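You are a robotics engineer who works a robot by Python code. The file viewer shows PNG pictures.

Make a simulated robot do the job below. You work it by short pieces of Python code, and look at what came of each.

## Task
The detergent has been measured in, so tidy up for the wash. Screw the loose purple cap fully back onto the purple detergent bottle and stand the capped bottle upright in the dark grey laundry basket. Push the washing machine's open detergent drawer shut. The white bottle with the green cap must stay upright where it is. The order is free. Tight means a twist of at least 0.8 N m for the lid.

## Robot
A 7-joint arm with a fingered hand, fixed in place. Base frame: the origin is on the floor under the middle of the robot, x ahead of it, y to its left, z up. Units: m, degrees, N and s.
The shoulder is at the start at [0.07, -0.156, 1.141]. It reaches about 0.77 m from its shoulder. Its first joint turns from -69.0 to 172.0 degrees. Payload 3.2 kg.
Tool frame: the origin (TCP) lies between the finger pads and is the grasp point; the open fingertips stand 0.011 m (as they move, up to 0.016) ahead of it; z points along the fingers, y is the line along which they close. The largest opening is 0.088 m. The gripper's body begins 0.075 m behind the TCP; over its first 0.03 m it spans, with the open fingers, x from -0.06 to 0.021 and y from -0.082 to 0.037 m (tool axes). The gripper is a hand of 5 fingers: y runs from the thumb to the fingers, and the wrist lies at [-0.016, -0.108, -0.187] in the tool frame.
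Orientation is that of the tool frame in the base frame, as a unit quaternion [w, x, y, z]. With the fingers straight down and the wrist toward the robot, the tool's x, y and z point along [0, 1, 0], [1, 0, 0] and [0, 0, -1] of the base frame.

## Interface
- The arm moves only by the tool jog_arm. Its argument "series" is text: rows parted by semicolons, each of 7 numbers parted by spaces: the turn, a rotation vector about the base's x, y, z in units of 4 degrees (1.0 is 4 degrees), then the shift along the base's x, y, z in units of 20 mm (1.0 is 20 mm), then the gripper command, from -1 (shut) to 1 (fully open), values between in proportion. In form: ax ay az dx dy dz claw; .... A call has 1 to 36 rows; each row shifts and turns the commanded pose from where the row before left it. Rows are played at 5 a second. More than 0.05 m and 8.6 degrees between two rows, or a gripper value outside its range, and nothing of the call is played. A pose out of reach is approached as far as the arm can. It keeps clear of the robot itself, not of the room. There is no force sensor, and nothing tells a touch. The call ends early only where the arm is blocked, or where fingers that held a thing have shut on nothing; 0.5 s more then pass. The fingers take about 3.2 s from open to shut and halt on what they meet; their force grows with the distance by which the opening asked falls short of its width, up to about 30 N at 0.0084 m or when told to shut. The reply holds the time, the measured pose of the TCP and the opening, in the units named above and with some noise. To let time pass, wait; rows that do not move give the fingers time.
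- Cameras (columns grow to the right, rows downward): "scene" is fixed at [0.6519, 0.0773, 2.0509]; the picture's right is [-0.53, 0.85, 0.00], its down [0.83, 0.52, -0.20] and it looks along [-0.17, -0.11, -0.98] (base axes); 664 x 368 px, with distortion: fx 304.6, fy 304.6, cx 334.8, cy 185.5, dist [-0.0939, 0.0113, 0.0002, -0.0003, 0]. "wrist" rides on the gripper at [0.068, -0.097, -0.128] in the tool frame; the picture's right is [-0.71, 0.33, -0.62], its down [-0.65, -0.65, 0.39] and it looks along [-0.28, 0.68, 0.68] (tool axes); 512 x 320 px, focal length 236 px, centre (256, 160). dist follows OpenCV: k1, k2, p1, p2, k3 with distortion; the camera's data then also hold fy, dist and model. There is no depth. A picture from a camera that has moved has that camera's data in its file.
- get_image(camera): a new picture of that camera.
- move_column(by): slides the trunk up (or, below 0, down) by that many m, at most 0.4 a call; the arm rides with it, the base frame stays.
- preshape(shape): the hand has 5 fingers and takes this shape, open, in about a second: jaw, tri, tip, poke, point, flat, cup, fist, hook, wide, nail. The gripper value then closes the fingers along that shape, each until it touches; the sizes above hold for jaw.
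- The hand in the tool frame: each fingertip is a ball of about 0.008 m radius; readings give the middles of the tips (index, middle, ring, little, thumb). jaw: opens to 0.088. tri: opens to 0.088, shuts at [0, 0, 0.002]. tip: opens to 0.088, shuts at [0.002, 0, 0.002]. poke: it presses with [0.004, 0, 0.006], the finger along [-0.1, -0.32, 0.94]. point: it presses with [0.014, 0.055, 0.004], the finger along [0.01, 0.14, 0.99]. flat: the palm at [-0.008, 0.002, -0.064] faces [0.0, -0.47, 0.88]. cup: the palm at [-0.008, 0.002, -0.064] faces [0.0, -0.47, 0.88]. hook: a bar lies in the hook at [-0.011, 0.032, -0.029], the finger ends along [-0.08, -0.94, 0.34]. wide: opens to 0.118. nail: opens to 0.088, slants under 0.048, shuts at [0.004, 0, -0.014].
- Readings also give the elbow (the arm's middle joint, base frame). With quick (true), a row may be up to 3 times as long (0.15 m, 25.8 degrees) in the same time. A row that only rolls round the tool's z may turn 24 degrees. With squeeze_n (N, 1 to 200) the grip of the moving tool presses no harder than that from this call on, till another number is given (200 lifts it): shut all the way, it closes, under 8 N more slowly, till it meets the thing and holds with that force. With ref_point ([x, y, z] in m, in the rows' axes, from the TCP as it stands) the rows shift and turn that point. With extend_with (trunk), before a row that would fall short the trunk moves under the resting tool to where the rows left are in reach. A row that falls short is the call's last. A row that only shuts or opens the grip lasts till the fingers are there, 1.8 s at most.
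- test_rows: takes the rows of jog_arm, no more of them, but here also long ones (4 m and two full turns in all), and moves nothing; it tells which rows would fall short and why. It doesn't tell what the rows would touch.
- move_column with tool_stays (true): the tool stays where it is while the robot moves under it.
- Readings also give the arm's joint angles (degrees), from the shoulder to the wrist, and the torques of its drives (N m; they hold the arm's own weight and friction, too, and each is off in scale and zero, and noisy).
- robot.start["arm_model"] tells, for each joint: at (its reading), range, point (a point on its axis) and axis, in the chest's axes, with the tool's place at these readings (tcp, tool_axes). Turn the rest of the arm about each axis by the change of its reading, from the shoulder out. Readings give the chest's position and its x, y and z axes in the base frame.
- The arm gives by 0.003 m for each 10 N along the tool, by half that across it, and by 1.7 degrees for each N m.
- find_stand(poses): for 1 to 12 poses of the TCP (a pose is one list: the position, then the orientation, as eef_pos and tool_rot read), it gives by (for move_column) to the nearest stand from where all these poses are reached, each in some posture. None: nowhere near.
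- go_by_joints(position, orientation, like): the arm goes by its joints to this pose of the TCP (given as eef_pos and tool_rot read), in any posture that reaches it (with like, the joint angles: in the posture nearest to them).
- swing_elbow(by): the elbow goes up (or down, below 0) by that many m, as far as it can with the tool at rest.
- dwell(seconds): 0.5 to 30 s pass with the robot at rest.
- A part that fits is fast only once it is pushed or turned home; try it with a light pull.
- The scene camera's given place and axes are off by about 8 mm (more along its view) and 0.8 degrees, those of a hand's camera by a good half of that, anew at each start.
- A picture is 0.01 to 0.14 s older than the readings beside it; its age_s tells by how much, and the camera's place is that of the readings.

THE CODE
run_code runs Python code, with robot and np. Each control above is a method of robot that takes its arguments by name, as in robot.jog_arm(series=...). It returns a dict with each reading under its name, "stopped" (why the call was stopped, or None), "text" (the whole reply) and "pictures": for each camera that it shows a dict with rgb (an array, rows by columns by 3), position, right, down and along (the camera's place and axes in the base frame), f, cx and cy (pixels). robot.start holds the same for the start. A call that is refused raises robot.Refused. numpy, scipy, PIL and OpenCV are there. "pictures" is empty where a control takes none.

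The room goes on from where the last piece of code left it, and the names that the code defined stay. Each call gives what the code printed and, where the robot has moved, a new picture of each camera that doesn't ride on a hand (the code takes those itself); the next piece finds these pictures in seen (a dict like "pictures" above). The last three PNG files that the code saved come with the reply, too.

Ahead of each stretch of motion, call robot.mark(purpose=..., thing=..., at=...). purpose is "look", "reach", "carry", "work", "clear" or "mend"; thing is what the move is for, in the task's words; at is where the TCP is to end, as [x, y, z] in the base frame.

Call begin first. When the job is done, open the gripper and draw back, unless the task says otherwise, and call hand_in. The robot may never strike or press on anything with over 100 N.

Request:
begin()

```text
The code runs in /workdir/runs/start0.
time_s: 0.0
eef_pos: [0.2857, -0.3532, 1.3399]
tool_rot: [0.0, 0.707, 0.707, 0.0]
opening: 0.0879
shape: jaw
fingertips: [[0.0089, 0.0507, -0.0018], [-0.01, 0.0513, 0.0037], [-0.0279, 0.0511, -0.0011], [-0.0463, 0.0473, -0.0196], [0.0002, -0.0541, 0.0018]]
joint angles: [153.3, -16.5, -103.9, 82.2, -114.1, 113.0, 106.1]
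joint torques: [6.34, -2.64, -2.86, -3.27, 0.96, -0.29, 0.0]
elbow: [0.1737, -0.1119, 1.3631]
trunk travel left (down, up): [-0.766, 0.074]
chest position: [0.0003, -0.0012, 1.1401]
chest axes: [[1.0, 0.0, -0.0001], [0.0, 1.0, 0.0012], [0.0001, -0.0012, 1.0]]
at 0 s; pictures: scene
```

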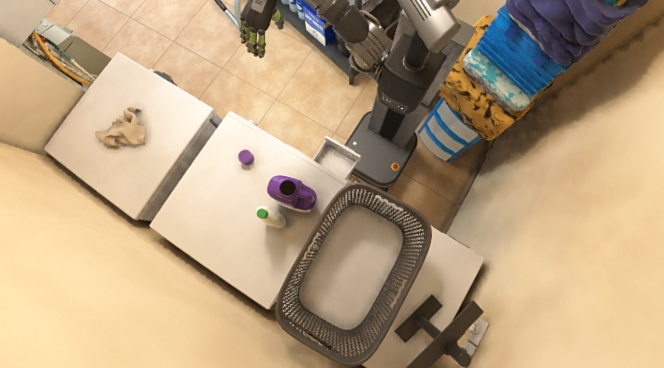

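```python
from PIL import Image
import cv2, json
print({k:v for k,v in robot.start.items() if k not in('pictures',)})
s=robot.get_image(camera='scene'); w=robot.get_image(camera='wrist')
S=s['pictures']['scene']; W=w['pictures']['wrist']
print({k:v for k,v in S.items() if k!='rgb'}); print({k:v for k,v in W.items() if k!='rgb'})
Image.fromarray(S['rgb']).resize((1328*1,736),Image.LANCZOS).save('s.png')
Image.fromarray(S['rgb']).crop((200,100,400,260)).resize((1400,1120),Image.LANCZOS).save('sc.png')
Image.fromarray(W['rgb']).resize((1024,640),Image.LANCZOS).save('w.png')
```

```text
{'stopped': None, 'text': 'time_s: 0.0\neef_pos: [0.2857, -0.3532, 1.3399]\ntool_rot: [0.0, 0.707, 0.707, 0.0]\nopening: 0.0879\nshape: jaw\nfingertips: [[0.0089, 0.0507, -0.0018], [-0.01, 0.0513, 0.0037], [-0.0279, 0.0511, -0.0011], [-0.0463, 0.0473, -0.0196], [0.0002, -0.0541, 0.0018]]\njoint angles: [153.3, -16.5, -103.9, 82.2, -114.1, 113.0, 106.1]\njoint torques: [6.34, -2.64, -2.86, -3.27, 0.96, -0.29, 0.0]\nelbow: [0.1737, -0.1119, 1.3631]\ntrunk travel left (down, up): [-0.766, 0.074]\nchest position: [0.0003, -0.0012, 1.1401]\nchest axes: [[1.0, 0.0, -0.0001], [0.0, 1.0, 0.0012], [0.0001, -0.0012, 1.0]]', 'time_s': 0.0, 'eef_pos': [0.2857, -0.3532, 1.3399], 'tool_rot': [0.0, 0.707, 0.707, 0.0], 'opening': 0.0879, 'shape': 'jaw', 'fingertips': [[0.0089, 0.0507, -0.0018], [-0.01, 0.0513, 0.0037], [-0.0279, 0.0511, -0.0011], [-0.0463, 0.0473, -0.0196], [0.0002, -0.0541, 0.0018]], 'joint angles': [153.3, -16.5, -103.9, 82.2, -114.1, 113.0, 106.1], 'joint torques': [6.34, -2.64, -2.86, -3.27, 0.96, -0.29, 0.0], 'elbow': [0.1737, -0.1119, 1.3631], 'trunk travel left (down, up)': [-0.766, 0.074], 'chest position': [0.0003, -0.0012, 1.1401], 'chest axes': [[1.0, 0.0, -0.0001], [0.0, 1.0, 0.0012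], [0.0001, -0.0012, 1.0]], 'arm_model': {'at': [153.26, -16.45, -103.87, 82.21, -114.06, 113.01, 106.09], 'range': [[-66.0, 170.0], [-23.0, 147.0], [-147.0, 147.0], [2.0, 144.0], [-164.0, 164.0], [-115.0, 115.0], [-172.0, 172.0]], 'point': [[0.0699, -0.0887, 0.0004], [0.0699, -0.1543, 0.0005], [0.1021, -0.1331, 0.0643], [0.1746, -0.1098, 0.2232], [0.1839, -0.1839, 0.2909], [0.1775, -0.3656, 0.387], [0.2106, -0.3657, 0.3431]], 'axis': [[0.0, -1.0, 0.0012], [0.8931, -0.0006, -0.4499], [0.4315, 0.2842, 0.8562], [0.8976, -0.2304, -0.3759], [-0.0311, -0.8836, 0.4673], [0.7675, 0.2783, 0.5774], [0.6015, -0.0013, -0.7989]], 'slides': [False, False, False, False, False, False, False], 'tcp': [0.2852, -0.3498, 0.2002], 'tool_axes': [[-0.0002, 1.0, -0.0018], [1.0, 0.0002, -0.0004], [-0.0004, -0.0018, -1.0]]}}
{'position': array([0.6519, 0.0773, 2.0509]), 'right': array([-0.5335,  0.8458,  0.    ]), 'down': array([ 0.8283,  0.5225, -0.2022]), 'along': array([-0.171 , -0.1079, -0.9793]), 'f': 304.6, 'cx': 334.8, 'cy': 185.5, 'fy': 304.6, 'dist': array([-0.0939,  0.0113,  0.0002, -0.0003,  0.    ]), 'model': 'radial', 'age_s': 0.019}
{'position': array([ 0.1884, -0.2854,  1.4659]), 'right': array([ 0.3326, -0.7082,  0.6228]), 'down': array([-0.6542, -0.6489, -0.3886]), 'along': array([ 0.6793, -0.2783, -0.6791]), 'f': 236.2, 'cx': 256.0, 'cy': 160.0, 'age_s': 0.032}
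at 0 s; pictures: s.png, sc.png, w.png
```

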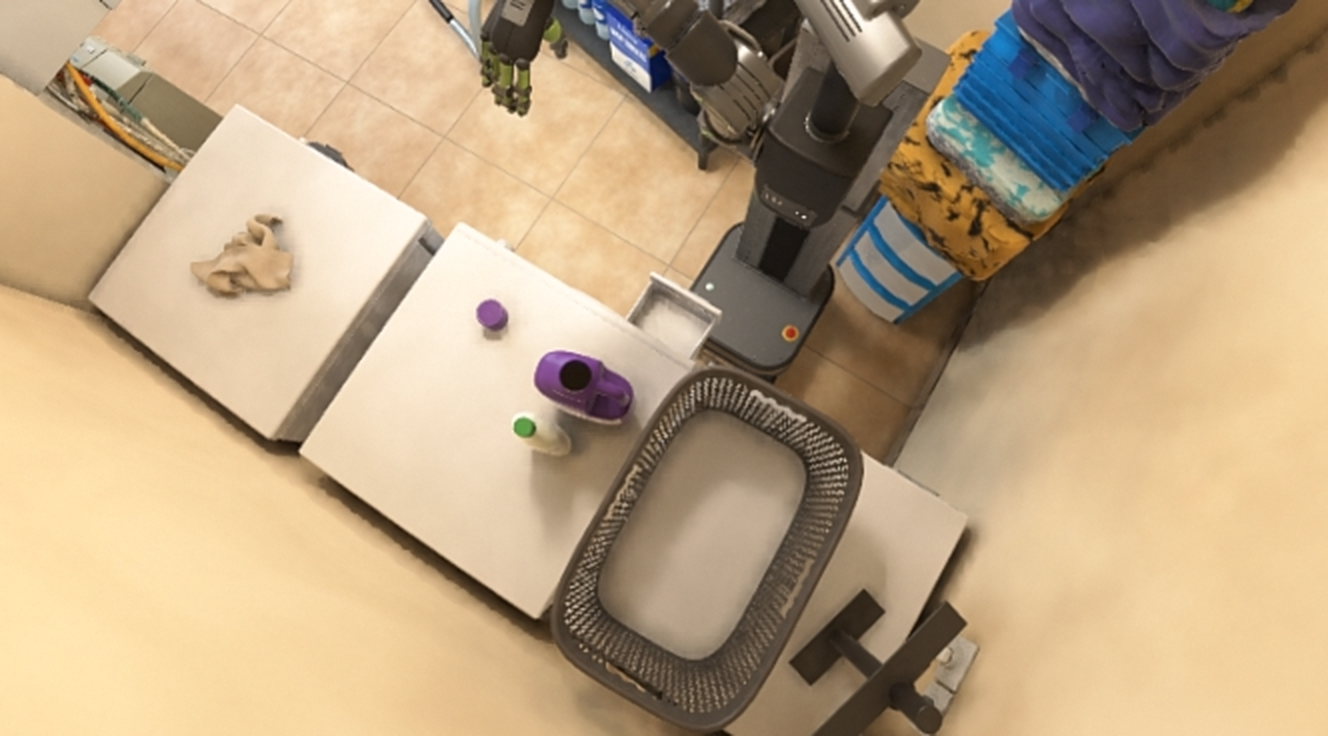

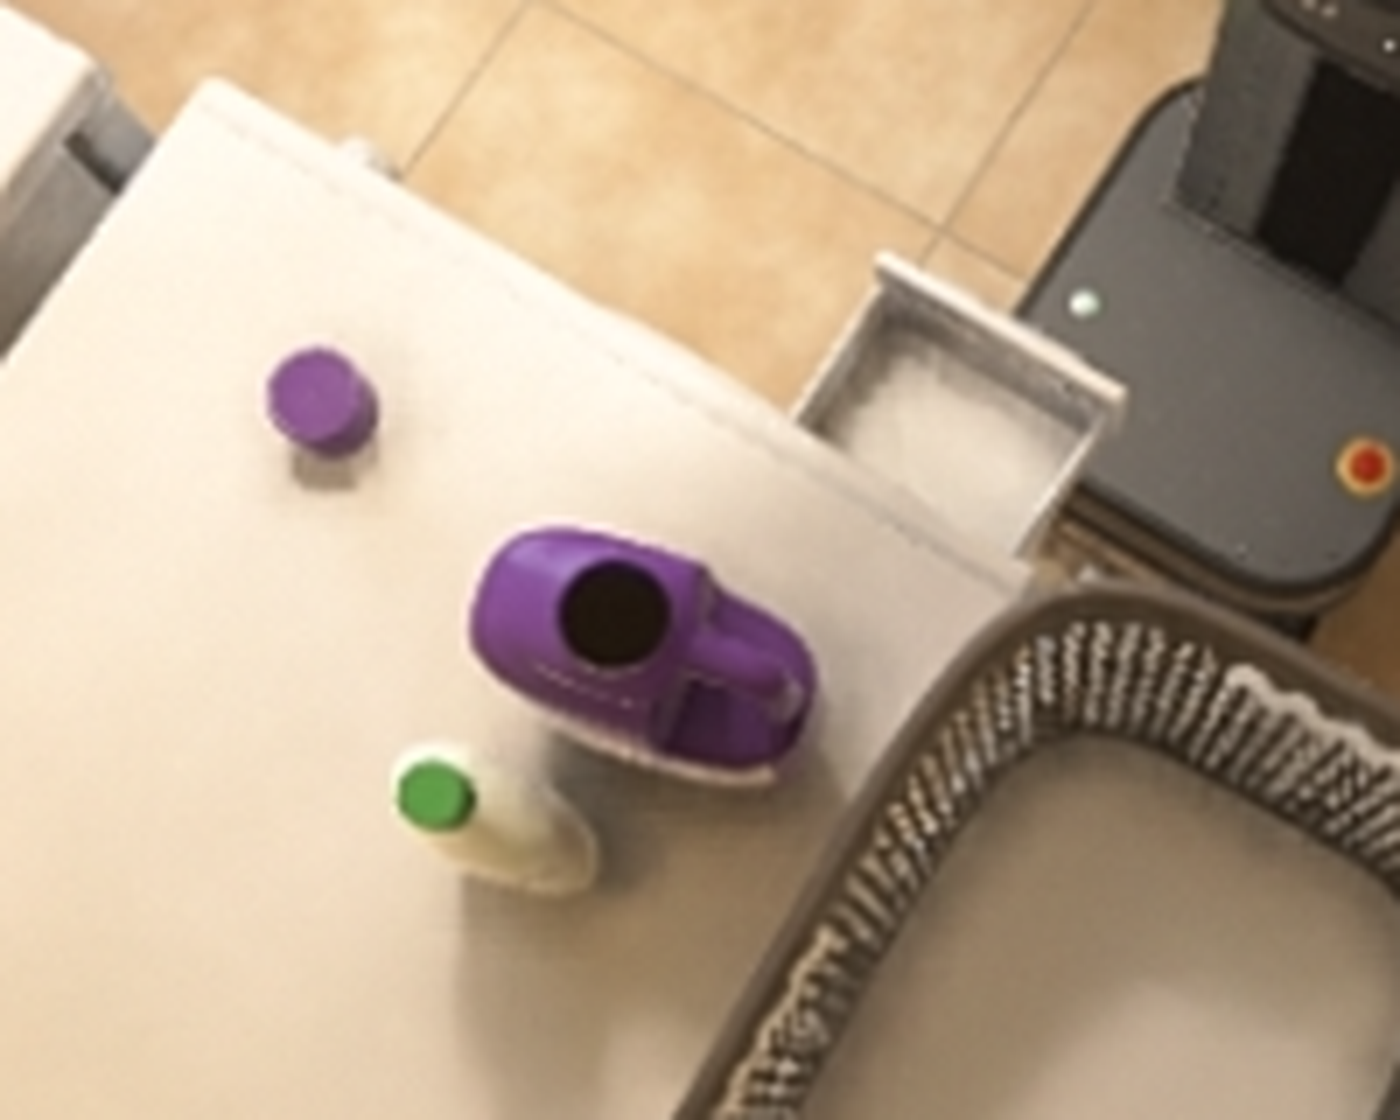

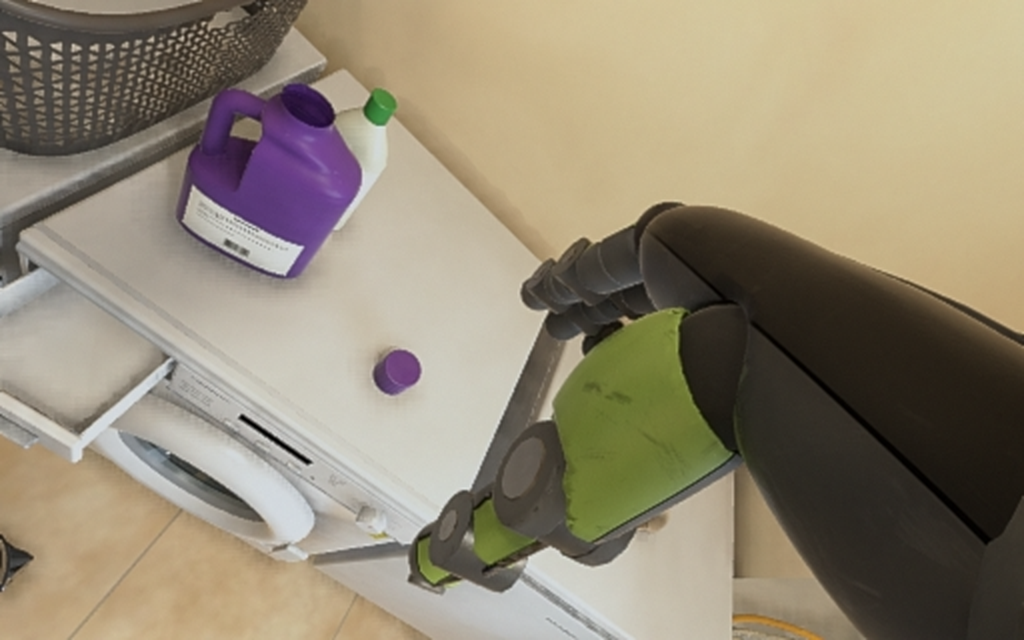

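```python
from scipy.spatial.transform import Rotation as R
from PIL import ImageDraw
def ray(P,u,v):
    if 'dist' in P and P['dist'] is not None:
        K=np.array([[P['f'],0,P['cx']],[0,P.get('fy',P['f']),P['cy']],[0,0,1]])
        x,y=cv2.undistortPointsIter(np.array([[[u,v]]],float),K,np.array(P['dist'],float),None,None,(3,50,1e-9))[0,0]
    else: x,y=(u-P['cx'])/P['f'],(v-P['cy'])/P['f']
    d=np.array(P['along'])+x*np.array(P['right'])+y*np.array(P['down'])
    return np.array(P['position'],float),d/np.linalg.norm(d)
def proj(P,X):
    X=np.atleast_2d(X)-np.array(P['position'])
    z=X@np.array(P['along']);x=X@np.array(P['right'])/z;y=X@np.array(P['down'])/z
    if 'dist' in P and P['dist'] is not None:
        k1,k2,p1,p2,k3=P['dist'];r2=x*x+y*y;g=1+k1*r2+k2*r2**2+k3*r2**3
        x,y=x*g+2*p1*x*y+p2*(r2+2*x*x),y*g+p1*(r2+2*y*y)+2*p2*x*y
    return np.c_[P['cx']+P['f']*x,P['cy']+P.get('fy',P['f'])*y]
def onz(P,u,v,z):
    o,d=ray(P,u,v);return o+d*(z-o[2])/d[2]
def tri(*obs):
    A=np.zeros((3,3));b=np.zeros(3);rs=[ray(*o) for o in obs]
    for o,d in rs:
        M=np.eye(3)-np.outer(d,d);A+=M;b+=M@o
    X=np.linalg.solve(A,b)
    return X.round(4),[round(float(np.linalg.norm(np.cross(X-o,d))),4) for o,d in rs]
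def crop(P,box,k,name,pts=None,step=10):
    im=Image.fromarray(P['rgb']).crop(box).resize(((box[2]-box[0])*k,(box[3]-box[1])*k),Image.BICUBIC)
    d=ImageDraw.Draw(im)
    for u in range((box[0]//step+1)*step,box[2],step):
        x=(u-box[0]+.5)*k; d.line([(x,0),(x,8)],fill='red'); d.text((x+2,8),str(u),fill='red')
    for v in range((box[1]//step+1)*step,box[3],step):
        y=(v-box[1]+.5)*k; d.line([(0,y),(8,y)],fill='red'); d.text((10,y-5),str(v),fill='red')
    if pts is not None:
        for u,v in pts:
            x=(u-box[0]+.5)*k;y=(v-box[1]+.5)*k; d.ellipse([x-1.5,y-1.5,x+1.5,y+1.5],fill='lime')
    im.save(name)
def avg(cam,n=6):
    ps=[robot.get_image(camera=cam)['pictures'][cam] for _ in range(n)]
    P=dict(ps[0]);P['rgb']=np.mean([p['rgb'] for p in ps],0).round().astype(np.uint8)
    for k in('position','right','down','along'):P[k]=np.mean([p[k] for p in ps],0)
    return P
S0=avg('scene');W0=avg('wrist')
crop(S0,(220,125,370,240),9,'a.png');crop(W0,(80,30,220,210),7,'b.png');crop(W0,(0,100,140,250),8,'c.png')
print(robot.get_image(camera='scene')['text'])
```

```text
taken
at 0 s; pictures: a.png, b.png, c.png
```

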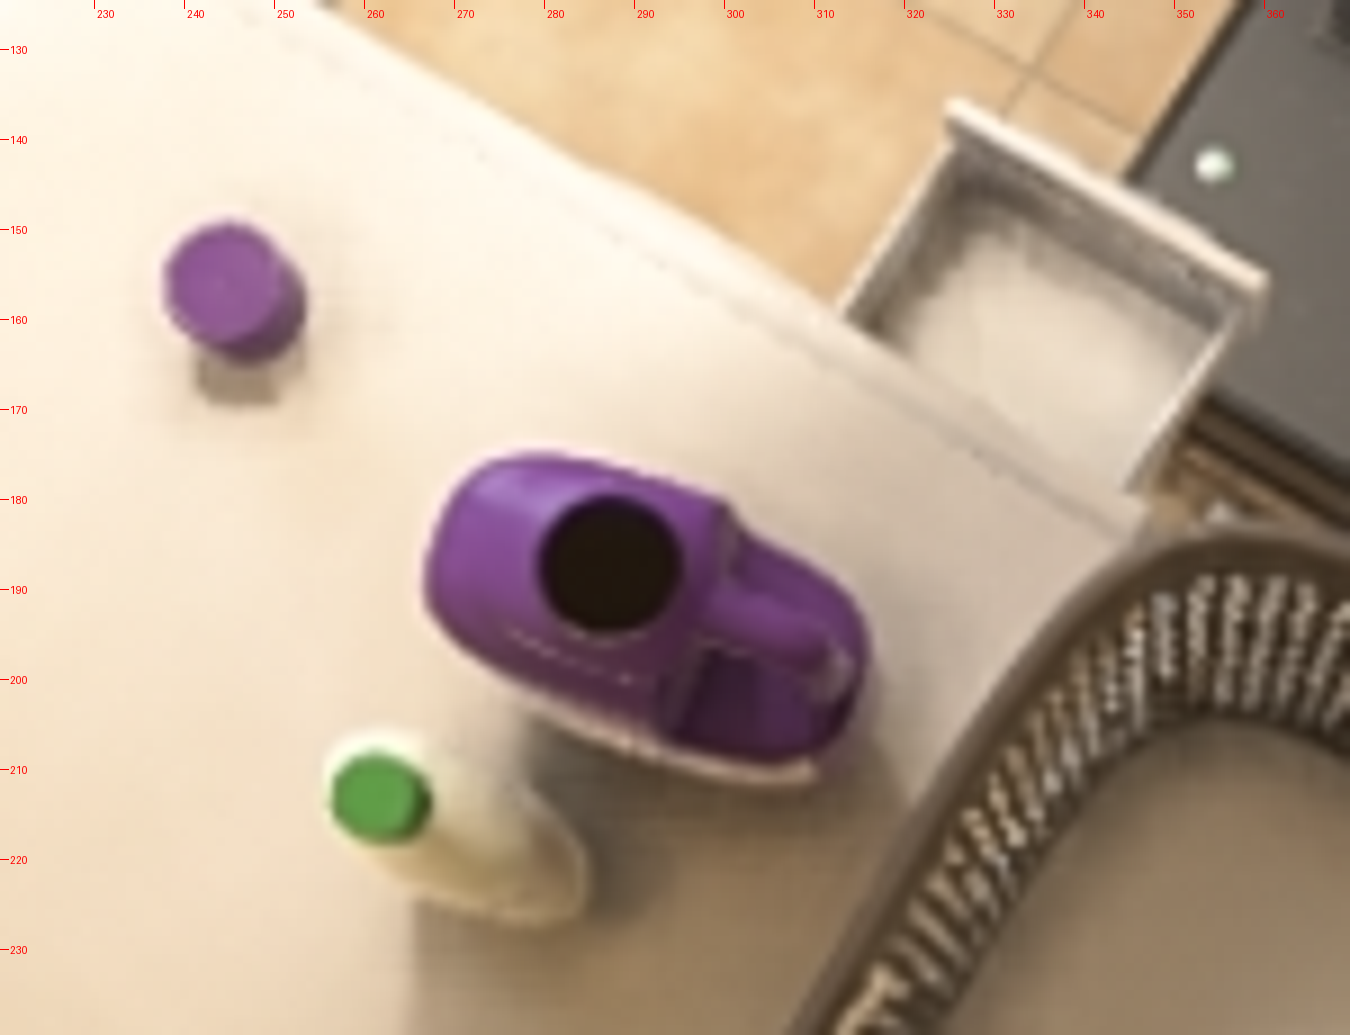

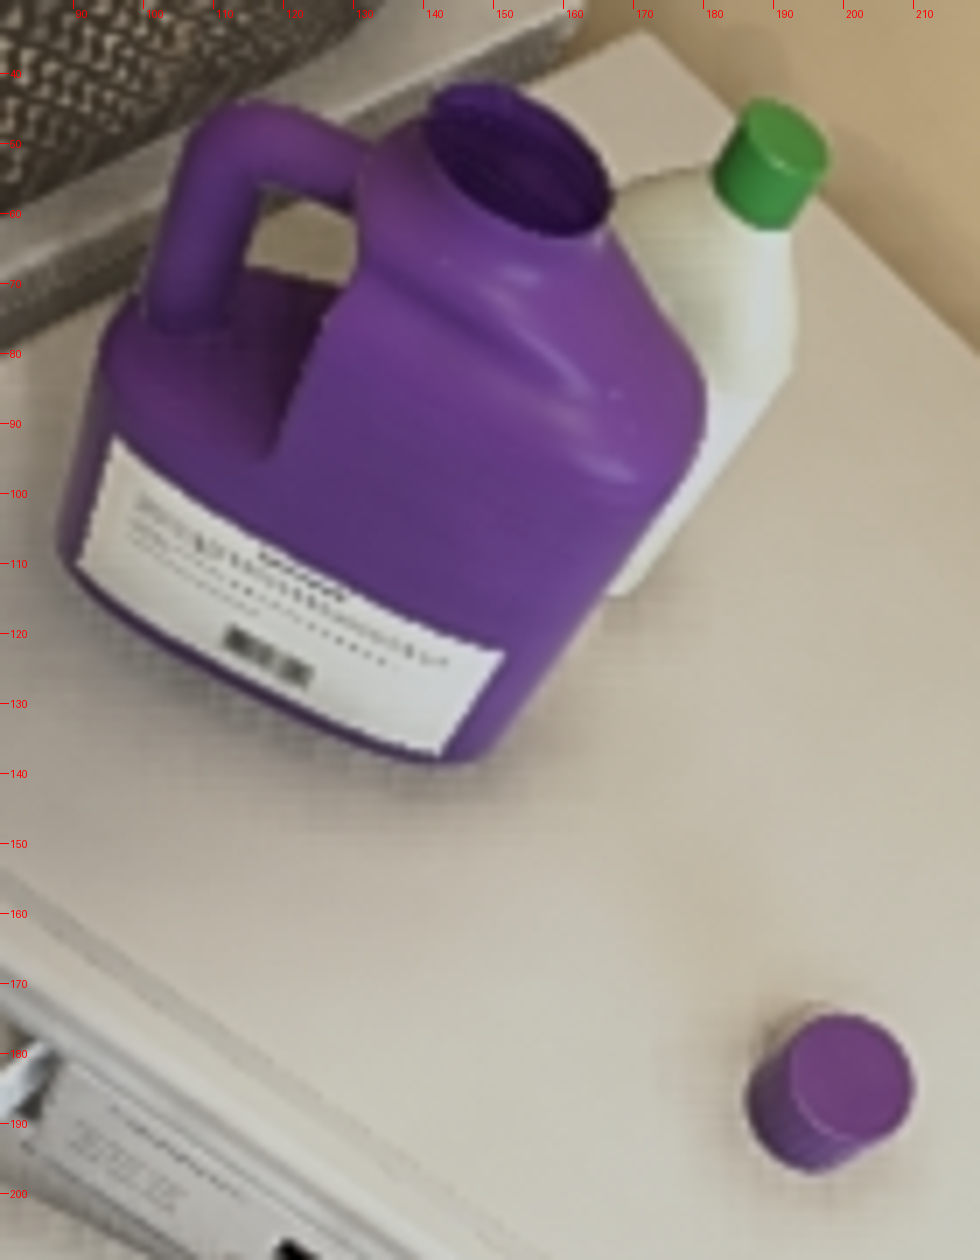

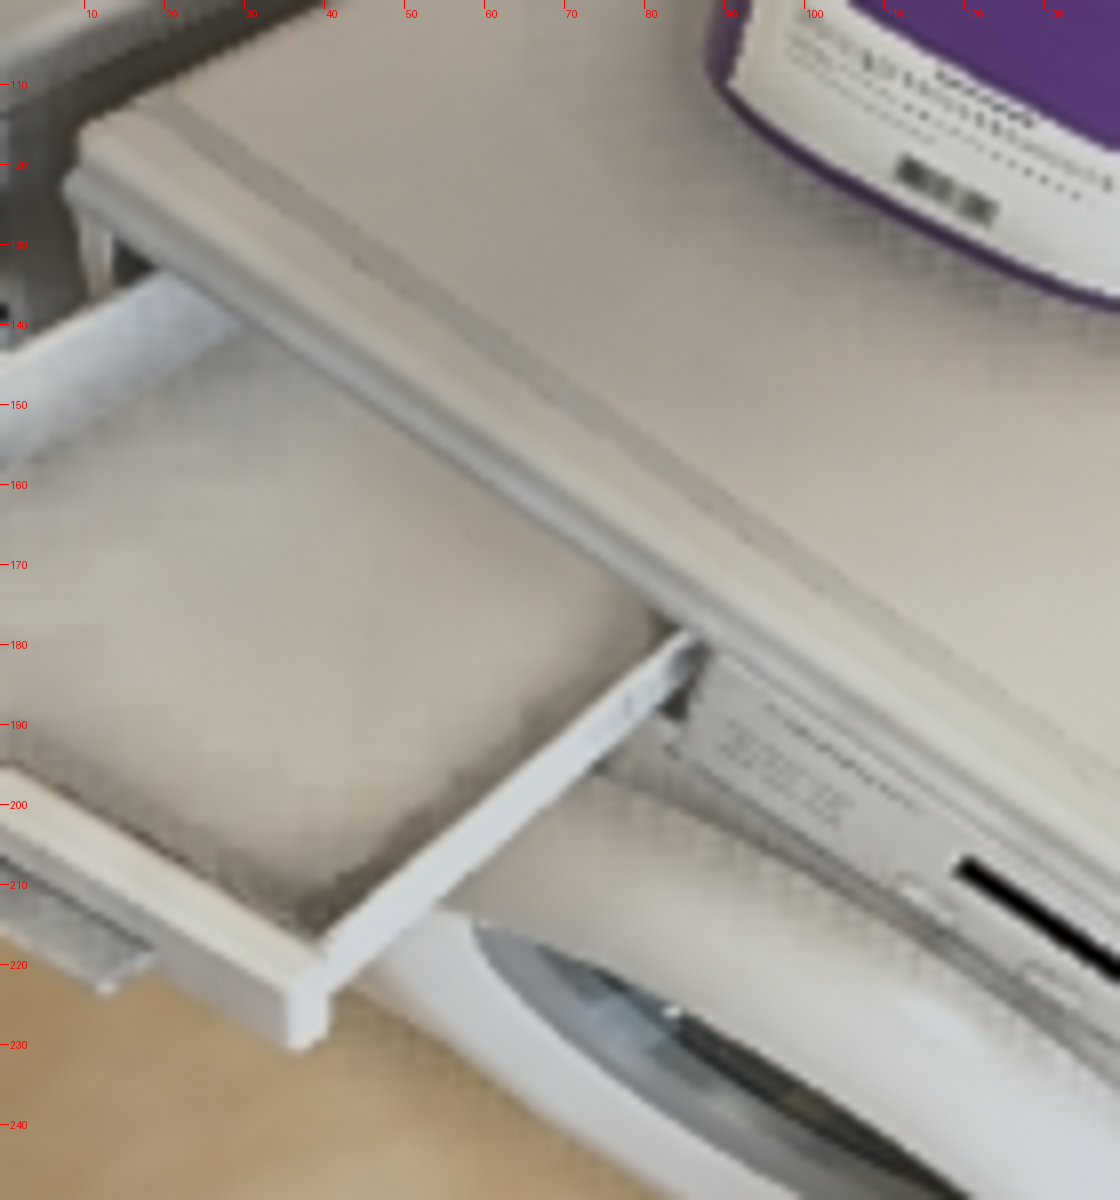

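```python
print('cap top',tri((S0,244.3,156.0),(W0,201.3,183.0)))
print('mouth',tri((S0,287.2,187.1),(W0,153.8,52.0)))
print('green',tri((S0,261.2,213.3),(W0,191.8,48.8)))
print('drawer corner',tri((S0,325.2,135.6),(W0,35.7,223)))
print('washer FL',tri((S0,346.8,181.5),(W0,9.5,116)))
print('washer BL',tri((S0,268.8,309),(W0,171.5,34)))
crop(S0,(130,90,450,368),4,'a.png',step=20);crop(W0,(0,0,300,200),4,'b.png',step=20);crop(W0,(130,30,180,75),20,'c.png',step=5)
```

```text
cap top (array([ 0.5406, -0.4069,  0.9081]), [0.0068, 0.0068])
mouth (array([ 0.5698, -0.1434,  1.1174]), [0.0062, 0.0062])
green (array([ 0.6826, -0.1698,  1.1023]), [0.0056, 0.0056])
drawer corner (array([ 0.2802, -0.1966,  0.8535]), [0.0068, 0.0068])
washer FL (array([ 0.4045, -0.0169,  0.8774]), [0.0051, 0.0051])
washer BL (array([ 0.9738, -0.0093,  0.8666]), [0.0013, 0.0013])
at 0 s; pictures: a.png, b.png, c.png
```

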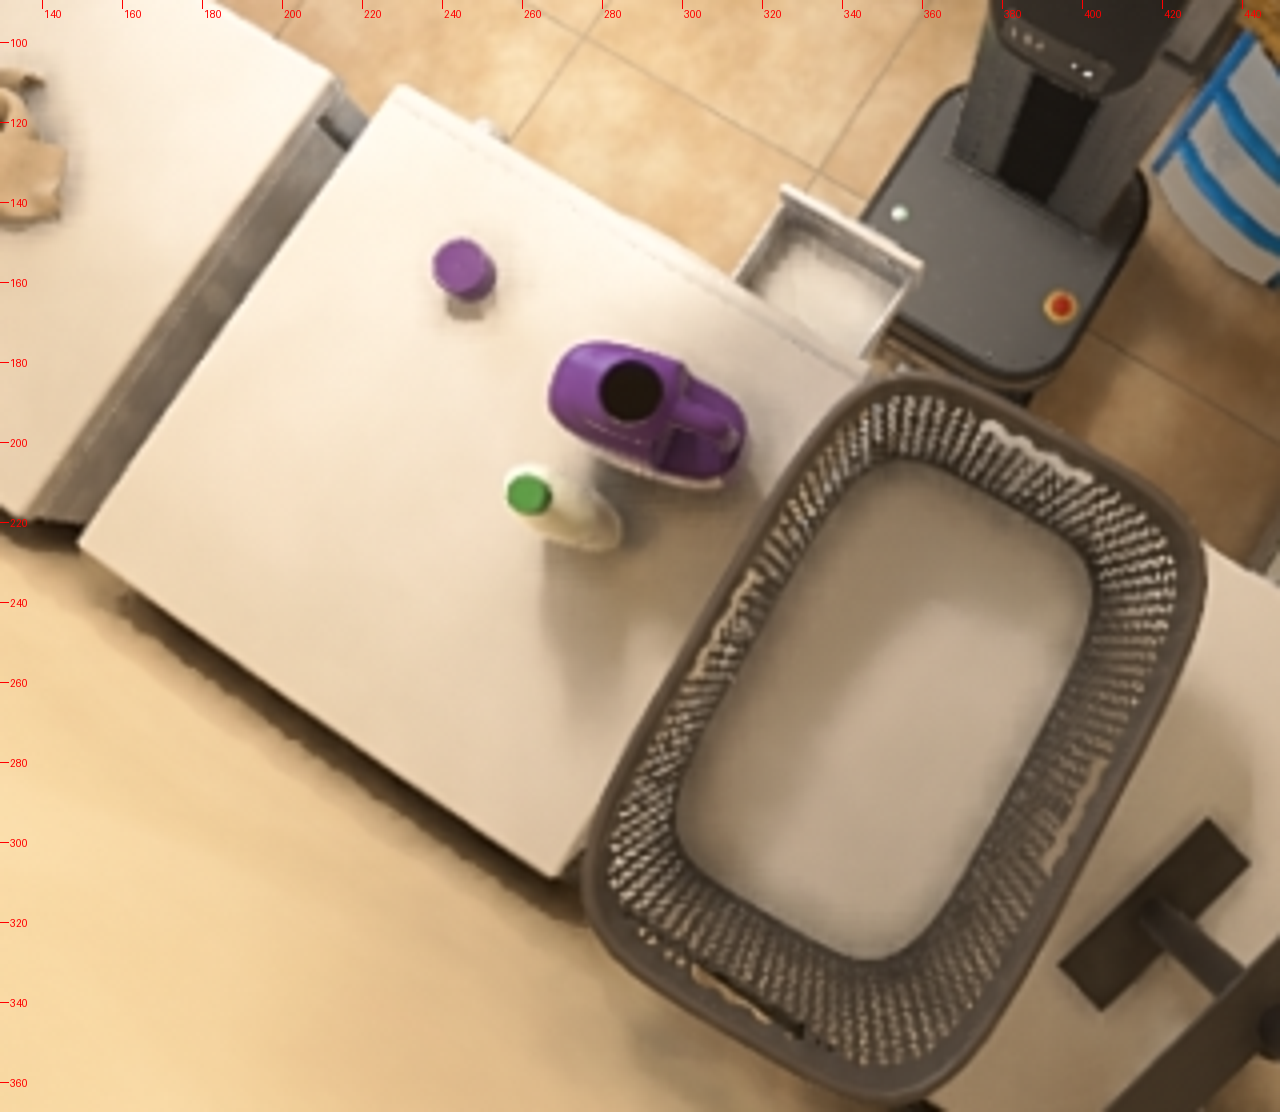

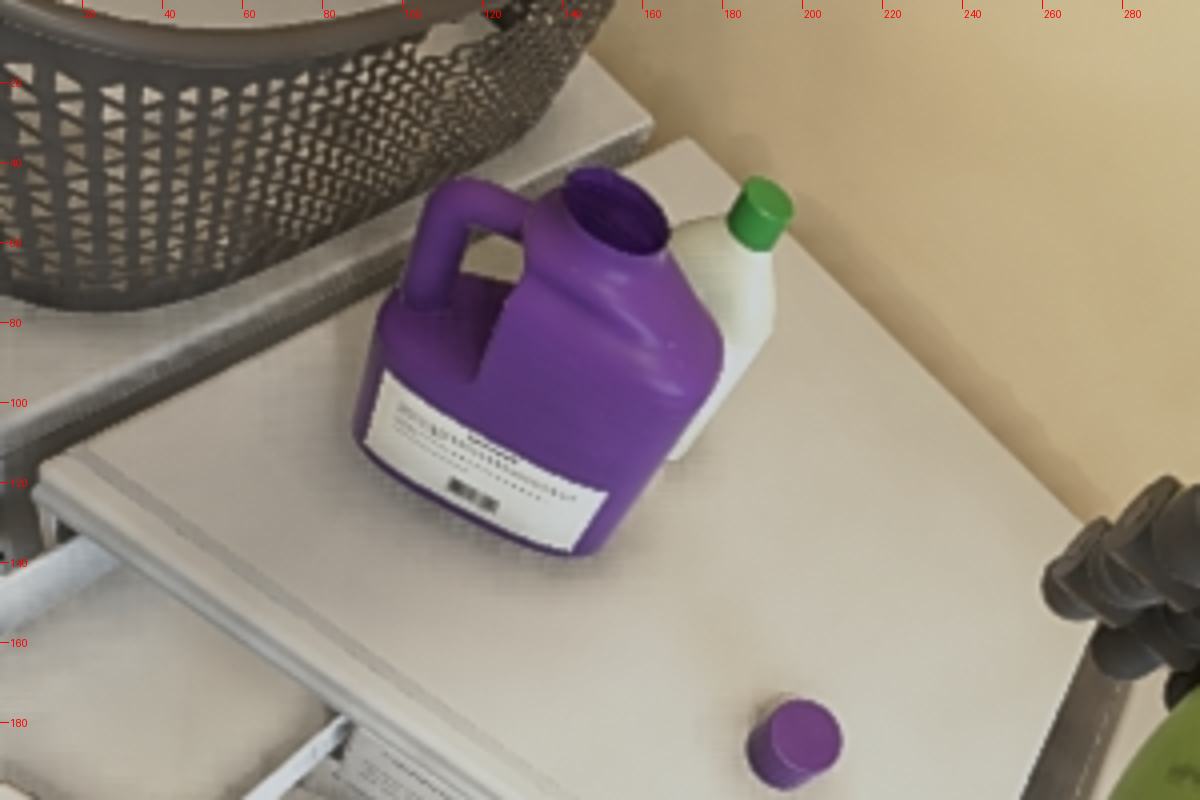

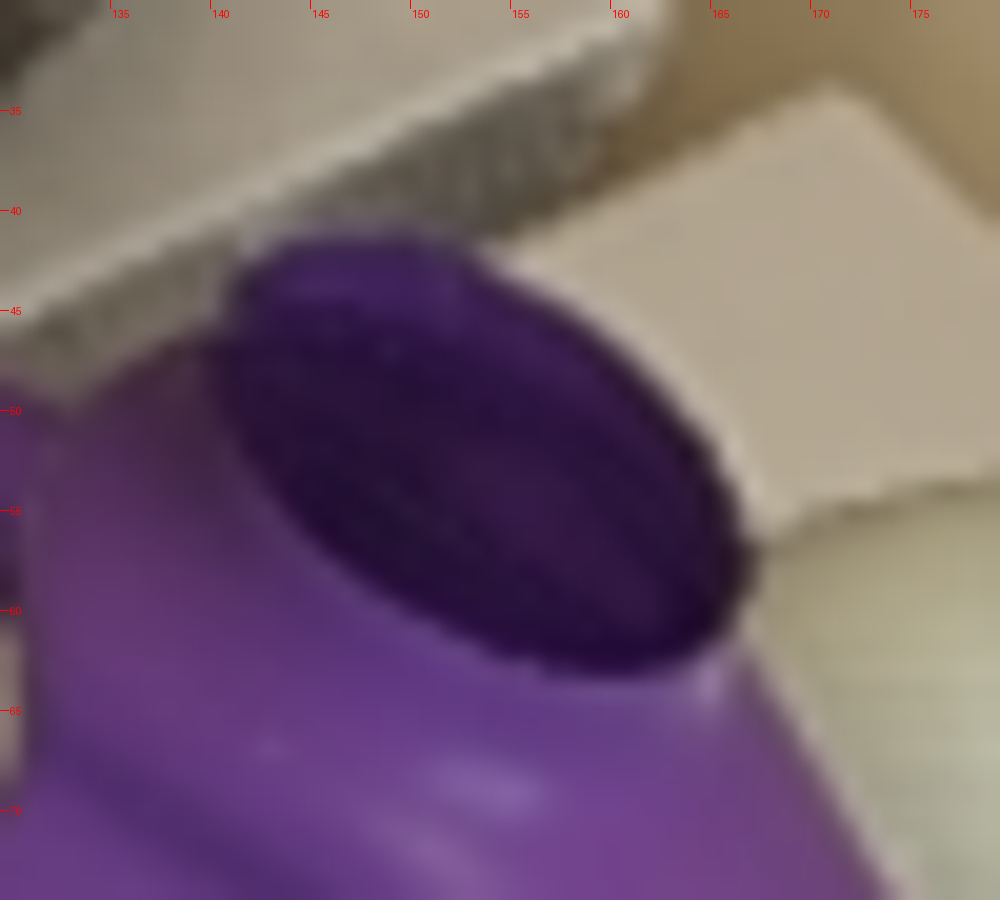

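```python
from scipy.optimize import least_squares
AM=robot.start['arm_model']
q0=np.array(AM['at']);PT=np.array(AM['point']);AX=np.array(AM['axis']);AX/=np.linalg.norm(AX,axis=1)[:,None];RG=np.array(AM['range'])
T0=np.array(AM['tcp']);R0=np.array(AM['tool_axes']).T
def fk(q,cz=1.1401):
    Rm=np.eye(3);t=np.zeros(3);pts=[]
    for i in range(7):
        pts.append(Rm@PT[i]+t)
        Ri=R.from_rotvec(AX[i]*np.radians(q[i]-q0[i])).as_matrix()
        t=t+Rm@(PT[i]-Ri@PT[i]);Rm=Rm@Ri
    c=np.array([0.0003,-0.0012,cz])
    return Rm@T0+t+c,Rm@R0,np.array(pts)+c
def ik(p,Rt,qi,cz=1.1401,w=1e-4):
    def f(q):
        pp,Rm,_=fk(q,cz)
        return np.r_[(pp-p),0.2*R.from_matrix(Rm@Rt.T).as_rotvec(),w*np.radians(q-qi)]
    r=least_squares(f,np.clip(qi,RG[:,0]+.1,RG[:,1]-.1),bounds=(RG[:,0],RG[:,1]),max_nfev=60)
    return r.x,np.linalg.norm(r.fun[:6])
def q2R(q): return R.from_quat([q[1],q[2],q[3],q[0]]).as_matrix()
def R2q(M):
    x=R.from_matrix(M).as_quat();return [float(x[3]),float(x[0]),float(x[1]),float(x[2])]
np.set_printoptions(precision=4,suppress=True,linewidth=160)
print(fk(np.zeros(7)))
print('counter corner z?',[onz(W0,162.5,29.5,z) for z in(.88,.9,.92)])
for z in (1.1,1.15,1.2):
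    print(z,'rim',[onz(S0,*p,z)[:2] for p in[(308,240),(395,195),(411,295),(310,345)]],'wrist',[onz(W0,*p,z)[:2] for p in [(20,10),(55,15),(100,6)]])
print('floor',[onz(S0,*p,.91)[:2] for p in[(317,252),(381,214),(386,280),(320,320)]])
print('drawer',[onz(S0,*p,.85) for p in[(325.2,135.6),(360.5,155)]],onz(W0,35.7,223,.85),onz(W0,0,202,.85))
print('washer edge',[onz(W0,*p,.87) for p in[(9.5,117),(139,205)]],[onz(S0,*p,.87) for p in[(229.5,110.5),(346.8,181.5),(149,225),(268,309)]])
crop(S0,(220,0,480,130),5,'a.png',step=20);crop(W0,(180,90,400,320),5,'b.png',pts=proj(W0,np.array(robot.start['eef_pos'])+np.array(robot.start['fingertips'])@q2R(robot.start['tool_rot']).T))
crop(S0,(230,0,290,70),14,'c.png',pts=proj(S0,np.array(robot.start['eef_pos'])+np.array(robot.start['fingertips'])@q2R(robot.start['tool_rot']).T))
```

```text
(array([ 0.0438, -0.1403,  0.3756]), array([[-0.0001,  0.7987, -0.6018],
       [ 1.    , -0.0006, -0.001 ],
       [-0.0012, -0.6018, -0.7987]]), array([[ 0.0702, -0.0899,  1.1405],
       [ 0.0702, -0.1555,  1.1406],
       [ 0.0702, -0.1556,  1.066 ],
       [ 0.0421, -0.1558,  0.8921],
       [ 0.0702, -0.156 ,  0.7952],
       [ 0.0702, -0.1562,  0.5896],
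       [ 0.0701, -0.1563,  0.5346]]))
counter corner z? [array([0.9376, 0.0117, 0.88  ]), array([0.912 , 0.0016, 0.9   ]), array([ 0.8865, -0.0085,  0.92  ])]
1.1 rim [array([ 0.6752, -0.0058]), array([0.4098, 0.1509]), array([0.6485, 0.3472]), array([0.9308, 0.1669])] wrist [array([0.4529, 0.0065]), array([ 0.4892, -0.0129]), array([ 0.5758, -0.0177])]
1.15 rim [array([ 0.6739, -0.0014]), array([0.4225, 0.147 ]), array([0.6487, 0.333 ]), array([0.9161, 0.1621])] wrist [array([ 0.4168, -0.0334]), array([ 0.4481, -0.0502]), array([ 0.5228, -0.0542])]
1.2 rim [array([0.6727, 0.0029]), array([0.4353, 0.1432]), array([0.6489, 0.3188]), array([0.9014, 0.1574])] wrist [array([ 0.3806, -0.0733]), array([ 0.407 , -0.0874]), array([ 0.4699, -0.0908])]
floor [array([0.6987, 0.0294]), array([0.4525, 0.1571]), array([0.65  , 0.2961]), array([0.895 , 0.1683])]
drawer [array([ 0.2835, -0.2025,  0.85  ]), array([ 0.2773, -0.0339,  0.85  ])] [ 0.2763 -0.1909  0.85  ] [ 0.276  -0.1236  0.85  ]
washer edge [array([ 0.4021, -0.0112,  0.87  ]), array([ 0.4073, -0.3141,  0.87  ])] [array([ 0.4091, -0.6045,  0.87  ]), array([ 0.4066, -0.0212,  0.87  ]), array([ 0.9784, -0.5952,  0.87  ]), array([ 0.9751, -0.0127,  0.87  ])]
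at 0 s; pictures: a.png, b.png, c.png
```

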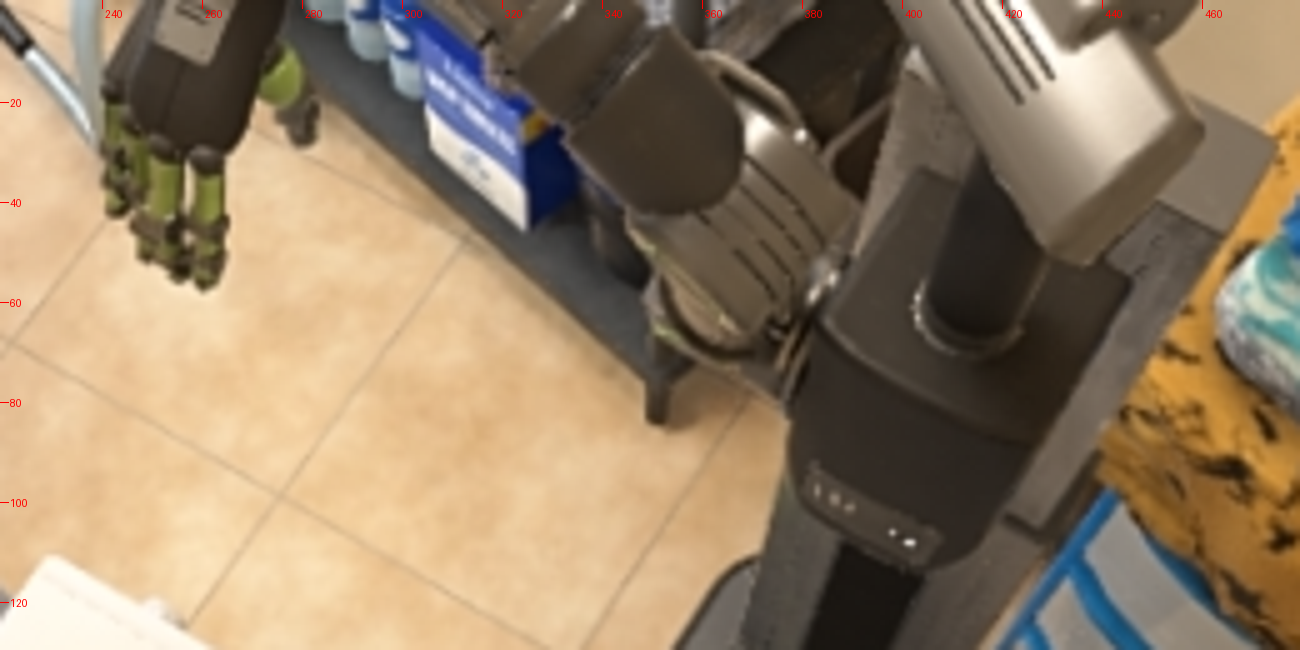

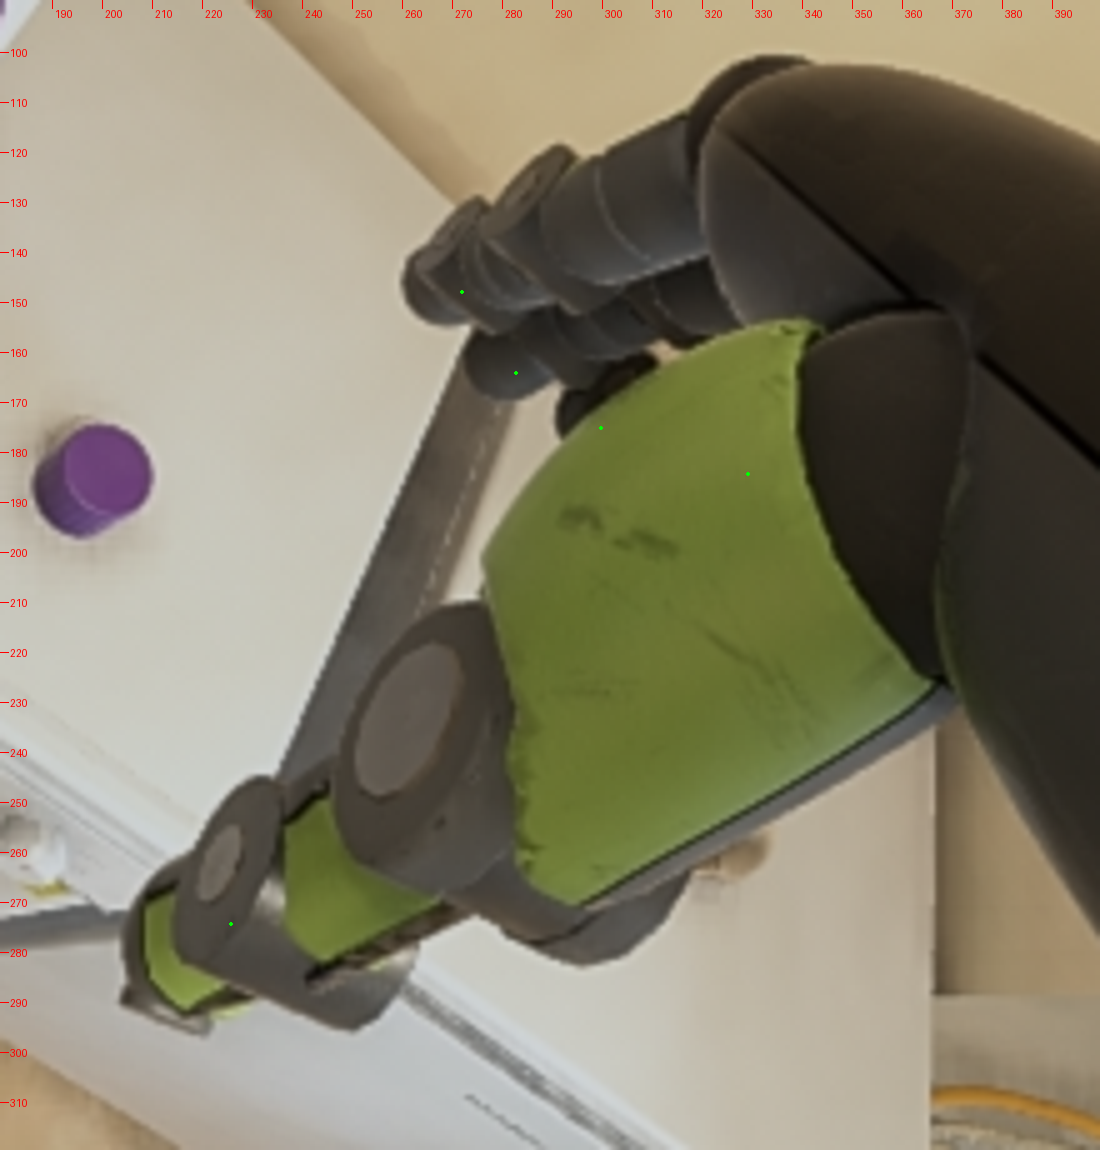

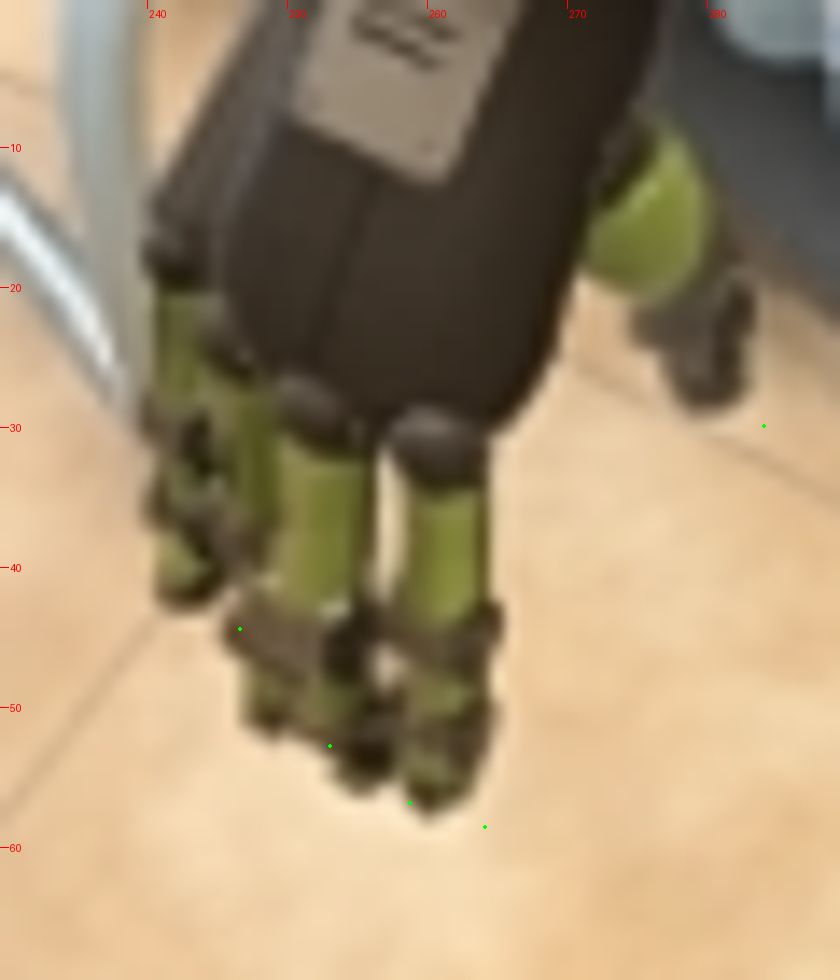

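```python
RD=np.array([[0,1,0],[1,0,0],[0,0,-1.]]).T
def ori(yaw,tilt=0,roll=0):
    return R.from_euler('z',yaw,degrees=True).as_matrix()@R.from_euler('y',-tilt,degrees=True).as_matrix()@R.from_euler('x',roll,degrees=True).as_matrix()@RD
def onx(P,u,v,x):
    o,d=ray(P,u,v);return o+d*(x-o[0])/d[0]
print('panel bottom',onx(W0,35.7,230,.2763),'handle',onx(W0,18.5,218,.2763))
rng=np.random.default_rng(0)
for cz in(1.14,1.21):
  for yaw in range(-120,150,15):
    best=[]
    for qi in [q0,np.array([90,40,-60,50,0,50,0.]),np.array([100,20,-90,50,-90,50,90.]),np.array([70,10,0,60,0,-70,0.])]:
        q,e=ik(np.array([.57,-.133,1.14]),ori(yaw),qi,cz)
        best.append((round(e,4),q.round(0)))
    print(cz,yaw,best[0],min(best,key=lambda b:b[0]))
```

```text
panel bottom [ 0.2763 -0.1901  0.776 ] handle [ 0.2763 -0.1544  0.7976]
1.14 -120 (np.float64(0.2916), array([  82.,  -23., -147.,   84.,  -91.,  115.,  172.])) (np.float64(0.0246), array([ 121.,  -19.,  -27.,   23.,   -0., -115.,  115.]))
1.14 -105 (np.float64(0.2531), array([  82.,  -23., -147.,   83.,  -83.,  115.,  172.])) (np.float64(0.005), array([119., -16., -14.,  16., 164., 115., -76.]))
1.14 -90 (np.float64(0.2143), array([  83.,  -23., -147.,   82.,  -76.,  115.,  172.])) (np.float64(0.0), array([134., -23., -19.,  42.,  -8., -96.,  92.]))
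1.14 -75 (np.float64(0.1756), array([  83.,  -23., -147.,   80.,  -70.,  115.,  172.])) (np.float64(0.0), array([145., -23., -10.,  59., -12., -81.,  82.]))
1.14 -60 (np.float64(0.1369), array([  83.,  -23., -147.,   78.,  -63.,  113.,  172.])) (np.float64(0.0), array([153., -23.,  -8.,  71., -10., -68.,  69.]))
1.14 -45 (np.float64(0.0988), array([  83.,  -23., -147.,   75.,  -57.,  111.,  172.])) (np.float64(0.0), array([159., -17.,  -2.,  80., -14., -57.,  58.]))
1.14 -30 (np.float64(0.0642), array([  83.,  -23., -147.,   72.,  -51.,  110.,  172.])) (np.float64(0.0), array([162., -21.,  -8.,  85.,   4., -47.,  33.]))
1.14 -15 (np.float64(0.0157), array([ 163.,  -23.,  -18.,   90., -146.,   43.,  172.])) (np.float64(0.0), array([165.,  -3.,   3.,  89., -14., -42.,  28.]))
1.14 0 (np.float64(0.0), array([ 161.,  -23.,  -20.,   89., -137.,   46.,  155.])) (np.float64(0.0), array([ 161.,  -23.,  -20.,   89., -137.,   46.,  155.]))
1.14 15 (np.float64(0.0), array([ 157.,  -23.,  -27.,   86., -122.,   55.,  131.])) (np.float64(0.0), array([ 157.,  -23.,  -27.,   86., -122.,   55.,  131.]))
1.14 30 (np.float64(0.0), array([ 150.,  -23.,  -35.,   81., -112.,   67.,  114.])) (np.float64(0.0), array([ 150.,  -23.,  -35.,   81., -112.,   67.,  114.]))
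1.14 45 (np.float64(0.0), array([ 140.,  -23.,  -47.,   73., -101.,   82.,  100.])) (np.float64(0.0), array([ 140.,  -23.,  -47.,   73., -101.,   82.,  100.]))
1.14 60 (np.float64(0.0), array([128., -21., -62.,  62., -89.,  97.,  91.])) (np.float64(0.0), array([128., -21., -62.,  62., -89.,  97.,  91.]))
1.14 75 (np.float64(0.0), array([122., -14., -64.,  46., -86., 106.,  85.])) (np.float64(0.0), array([122., -14., -64.,  46., -86., 106.,  85.]))
1.14 90 (np.float64(0.0009), array([114.,   4., -52.,  12., -94., 111.,  89.])) (np.float64(0.0009), array([114.,   4., -52.,  12., -94., 111.,  89.]))
1.14 105 (np.float64(0.0187), array([ 114.,    3.,  -46.,   12., -101.,  115.,   77.])) (np.float64(0.0187), array([ 114.,    3.,  -46.,   12., -101.,  115.,   77.]))
1.14 120 (np.float64(0.035), array([ 116.,    9.,   16.,   13., -164.,  115.,   68.])) (np.float64(0.035), array([ 116.,    9.,   16.,   13., -164.,  115.,   68.]))
1.14 135 (np.float64(0.0502), array([ 121.,    7.,   11.,   21., -164.,  115.,   53.])) (np.float64(0.0501), array([ 119.,   10.,   29.,   20.,    0., -115., -124.]))
1.21 -120 (np.float64(0.2988), array([  73.,  -23., -147.,   92.,  -84.,  115.,  172.])) (np.float64(0.0091), array([ 111.,  -17.,  -27.,   17.,   -0., -115.,  120.]))
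1.21 -105 (np.float64(0.2601), array([  73.,  -23., -147.,   90.,  -76.,  115.,  172.])) (np.float64(0.0), array([123., -14.,   1.,  36., 154., 103., -65.]))
1.21 -90 (np.float64(0.0), array([135., -21.,  -7.,  56., -17., -86., 102.])) (np.float64(0.0), array([135., -21.,  -7.,  56., -17., -86., 102.]))
1.21 -75 (np.float64(0.1828), array([  72.,  -23., -147.,   86.,  -62.,  112.,  172.])) (np.float64(0.0), array([144., -23.,  -6.,  69., -16., -71.,  90.]))
1.21 -60 (np.float64(0.1441), array([  72.,  -23., -147.,   84.,  -56.,  109.,  172.])) (np.float64(0.0), array([151., -23.,  -4.,  80., -15., -58.,  77.]))
1.21 -45 (np.float64(0.1067), array([  72.,  -23., -147.,   81.,  -51.,  107.,  172.])) (np.float64(0.0), array([156., -23.,  -5.,  88.,  -9., -45.,  60.]))
1.21 -30 (np.float64(0.0484), array([ 160.,  -23.,  -14.,  103., -136.,   27.,  172.])) (np.float64(0.0), array([159., -13.,   1.,  94., -17., -36.,  50.]))
1.21 -15 (np.float64(0.0104), array([ 159.,  -23.,  -13.,   98., -145.,   31.,  172.])) (np.float64(0.0), array([161.,  -4.,   3.,  97., -18., -30.,  33.]))
1.21 0 (np.float64(0.0), array([ 158.,  -23.,  -17.,   97., -130.,   35.,  147.])) (np.float64(0.0), array([ 158.,  -23.,  -17.,   97., -130.,   35.,  147.]))
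1.21 15 (np.float64(0.0), array([ 153.,  -23.,  -23.,   95., -115.,   45.,  122.])) (np.float64(0.0), array([ 153.,  -23.,  -23.,   95., -115.,   45.,  122.]))
1.21 30 (np.float64(0.0), array([ 147.,  -23.,  -31.,   89., -107.,   58.,  105.])) (np.float64(0.0), array([ 147.,  -23.,  -31.,   89., -107.,   58.,  105.]))
1.21 45 (np.float64(0.0), array([ 138.,  -23.,  -40.,   82., -100.,   72.,   92.])) (np.float64(0.0), array([ 138.,  -23.,  -40.,   82., -100.,   72.,   92.]))
1.21 60 (np.float64(0.0), array([127., -23., -53.,  72., -92.,  88.,  82.])) (np.float64(0.0), array([127., -23., -53.,  72., -92.,  88.,  82.]))
1.21 75 (np.float64(0.0), array([120., -18., -59.,  59., -89.,  99.,  75.])) (np.float64(0.0), array([120., -18., -59.,  59., -89.,  99.,  75.]))
1.21 90 (np.float64(0.0), array([114., -11., -60.,  41., -89., 107.,  71.])) (np.float64(0.0), array([114., -11., -60.,  41., -89., 107.,  71.]))
1.21 105 (np.float64(0.005), array([106.,   3., -56.,  12., -91., 113.,  73.])) (np.float64(0.005), array([106.,   3., -56.,  12., -91., 113.,  73.]))
1.21 120 (np.float64(0.0211), array([ 108.,    3.,  -34.,   12., -116.,  115.,   61.])) (np.float64(0.0211), array([ 108.,    3.,  -34.,   12., -116.,  115.,   61.]))
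1.21 135 (np.float64(0.0346), array([ 110.,    6.,   10.,   15., -164.,  115.,   50.])) (np.float64(0.0346), array([ 110.,    6.,   10.,   15., -164.,  115.,   50.]))
at 0 s; pictures: none, as the robot has not moved
```

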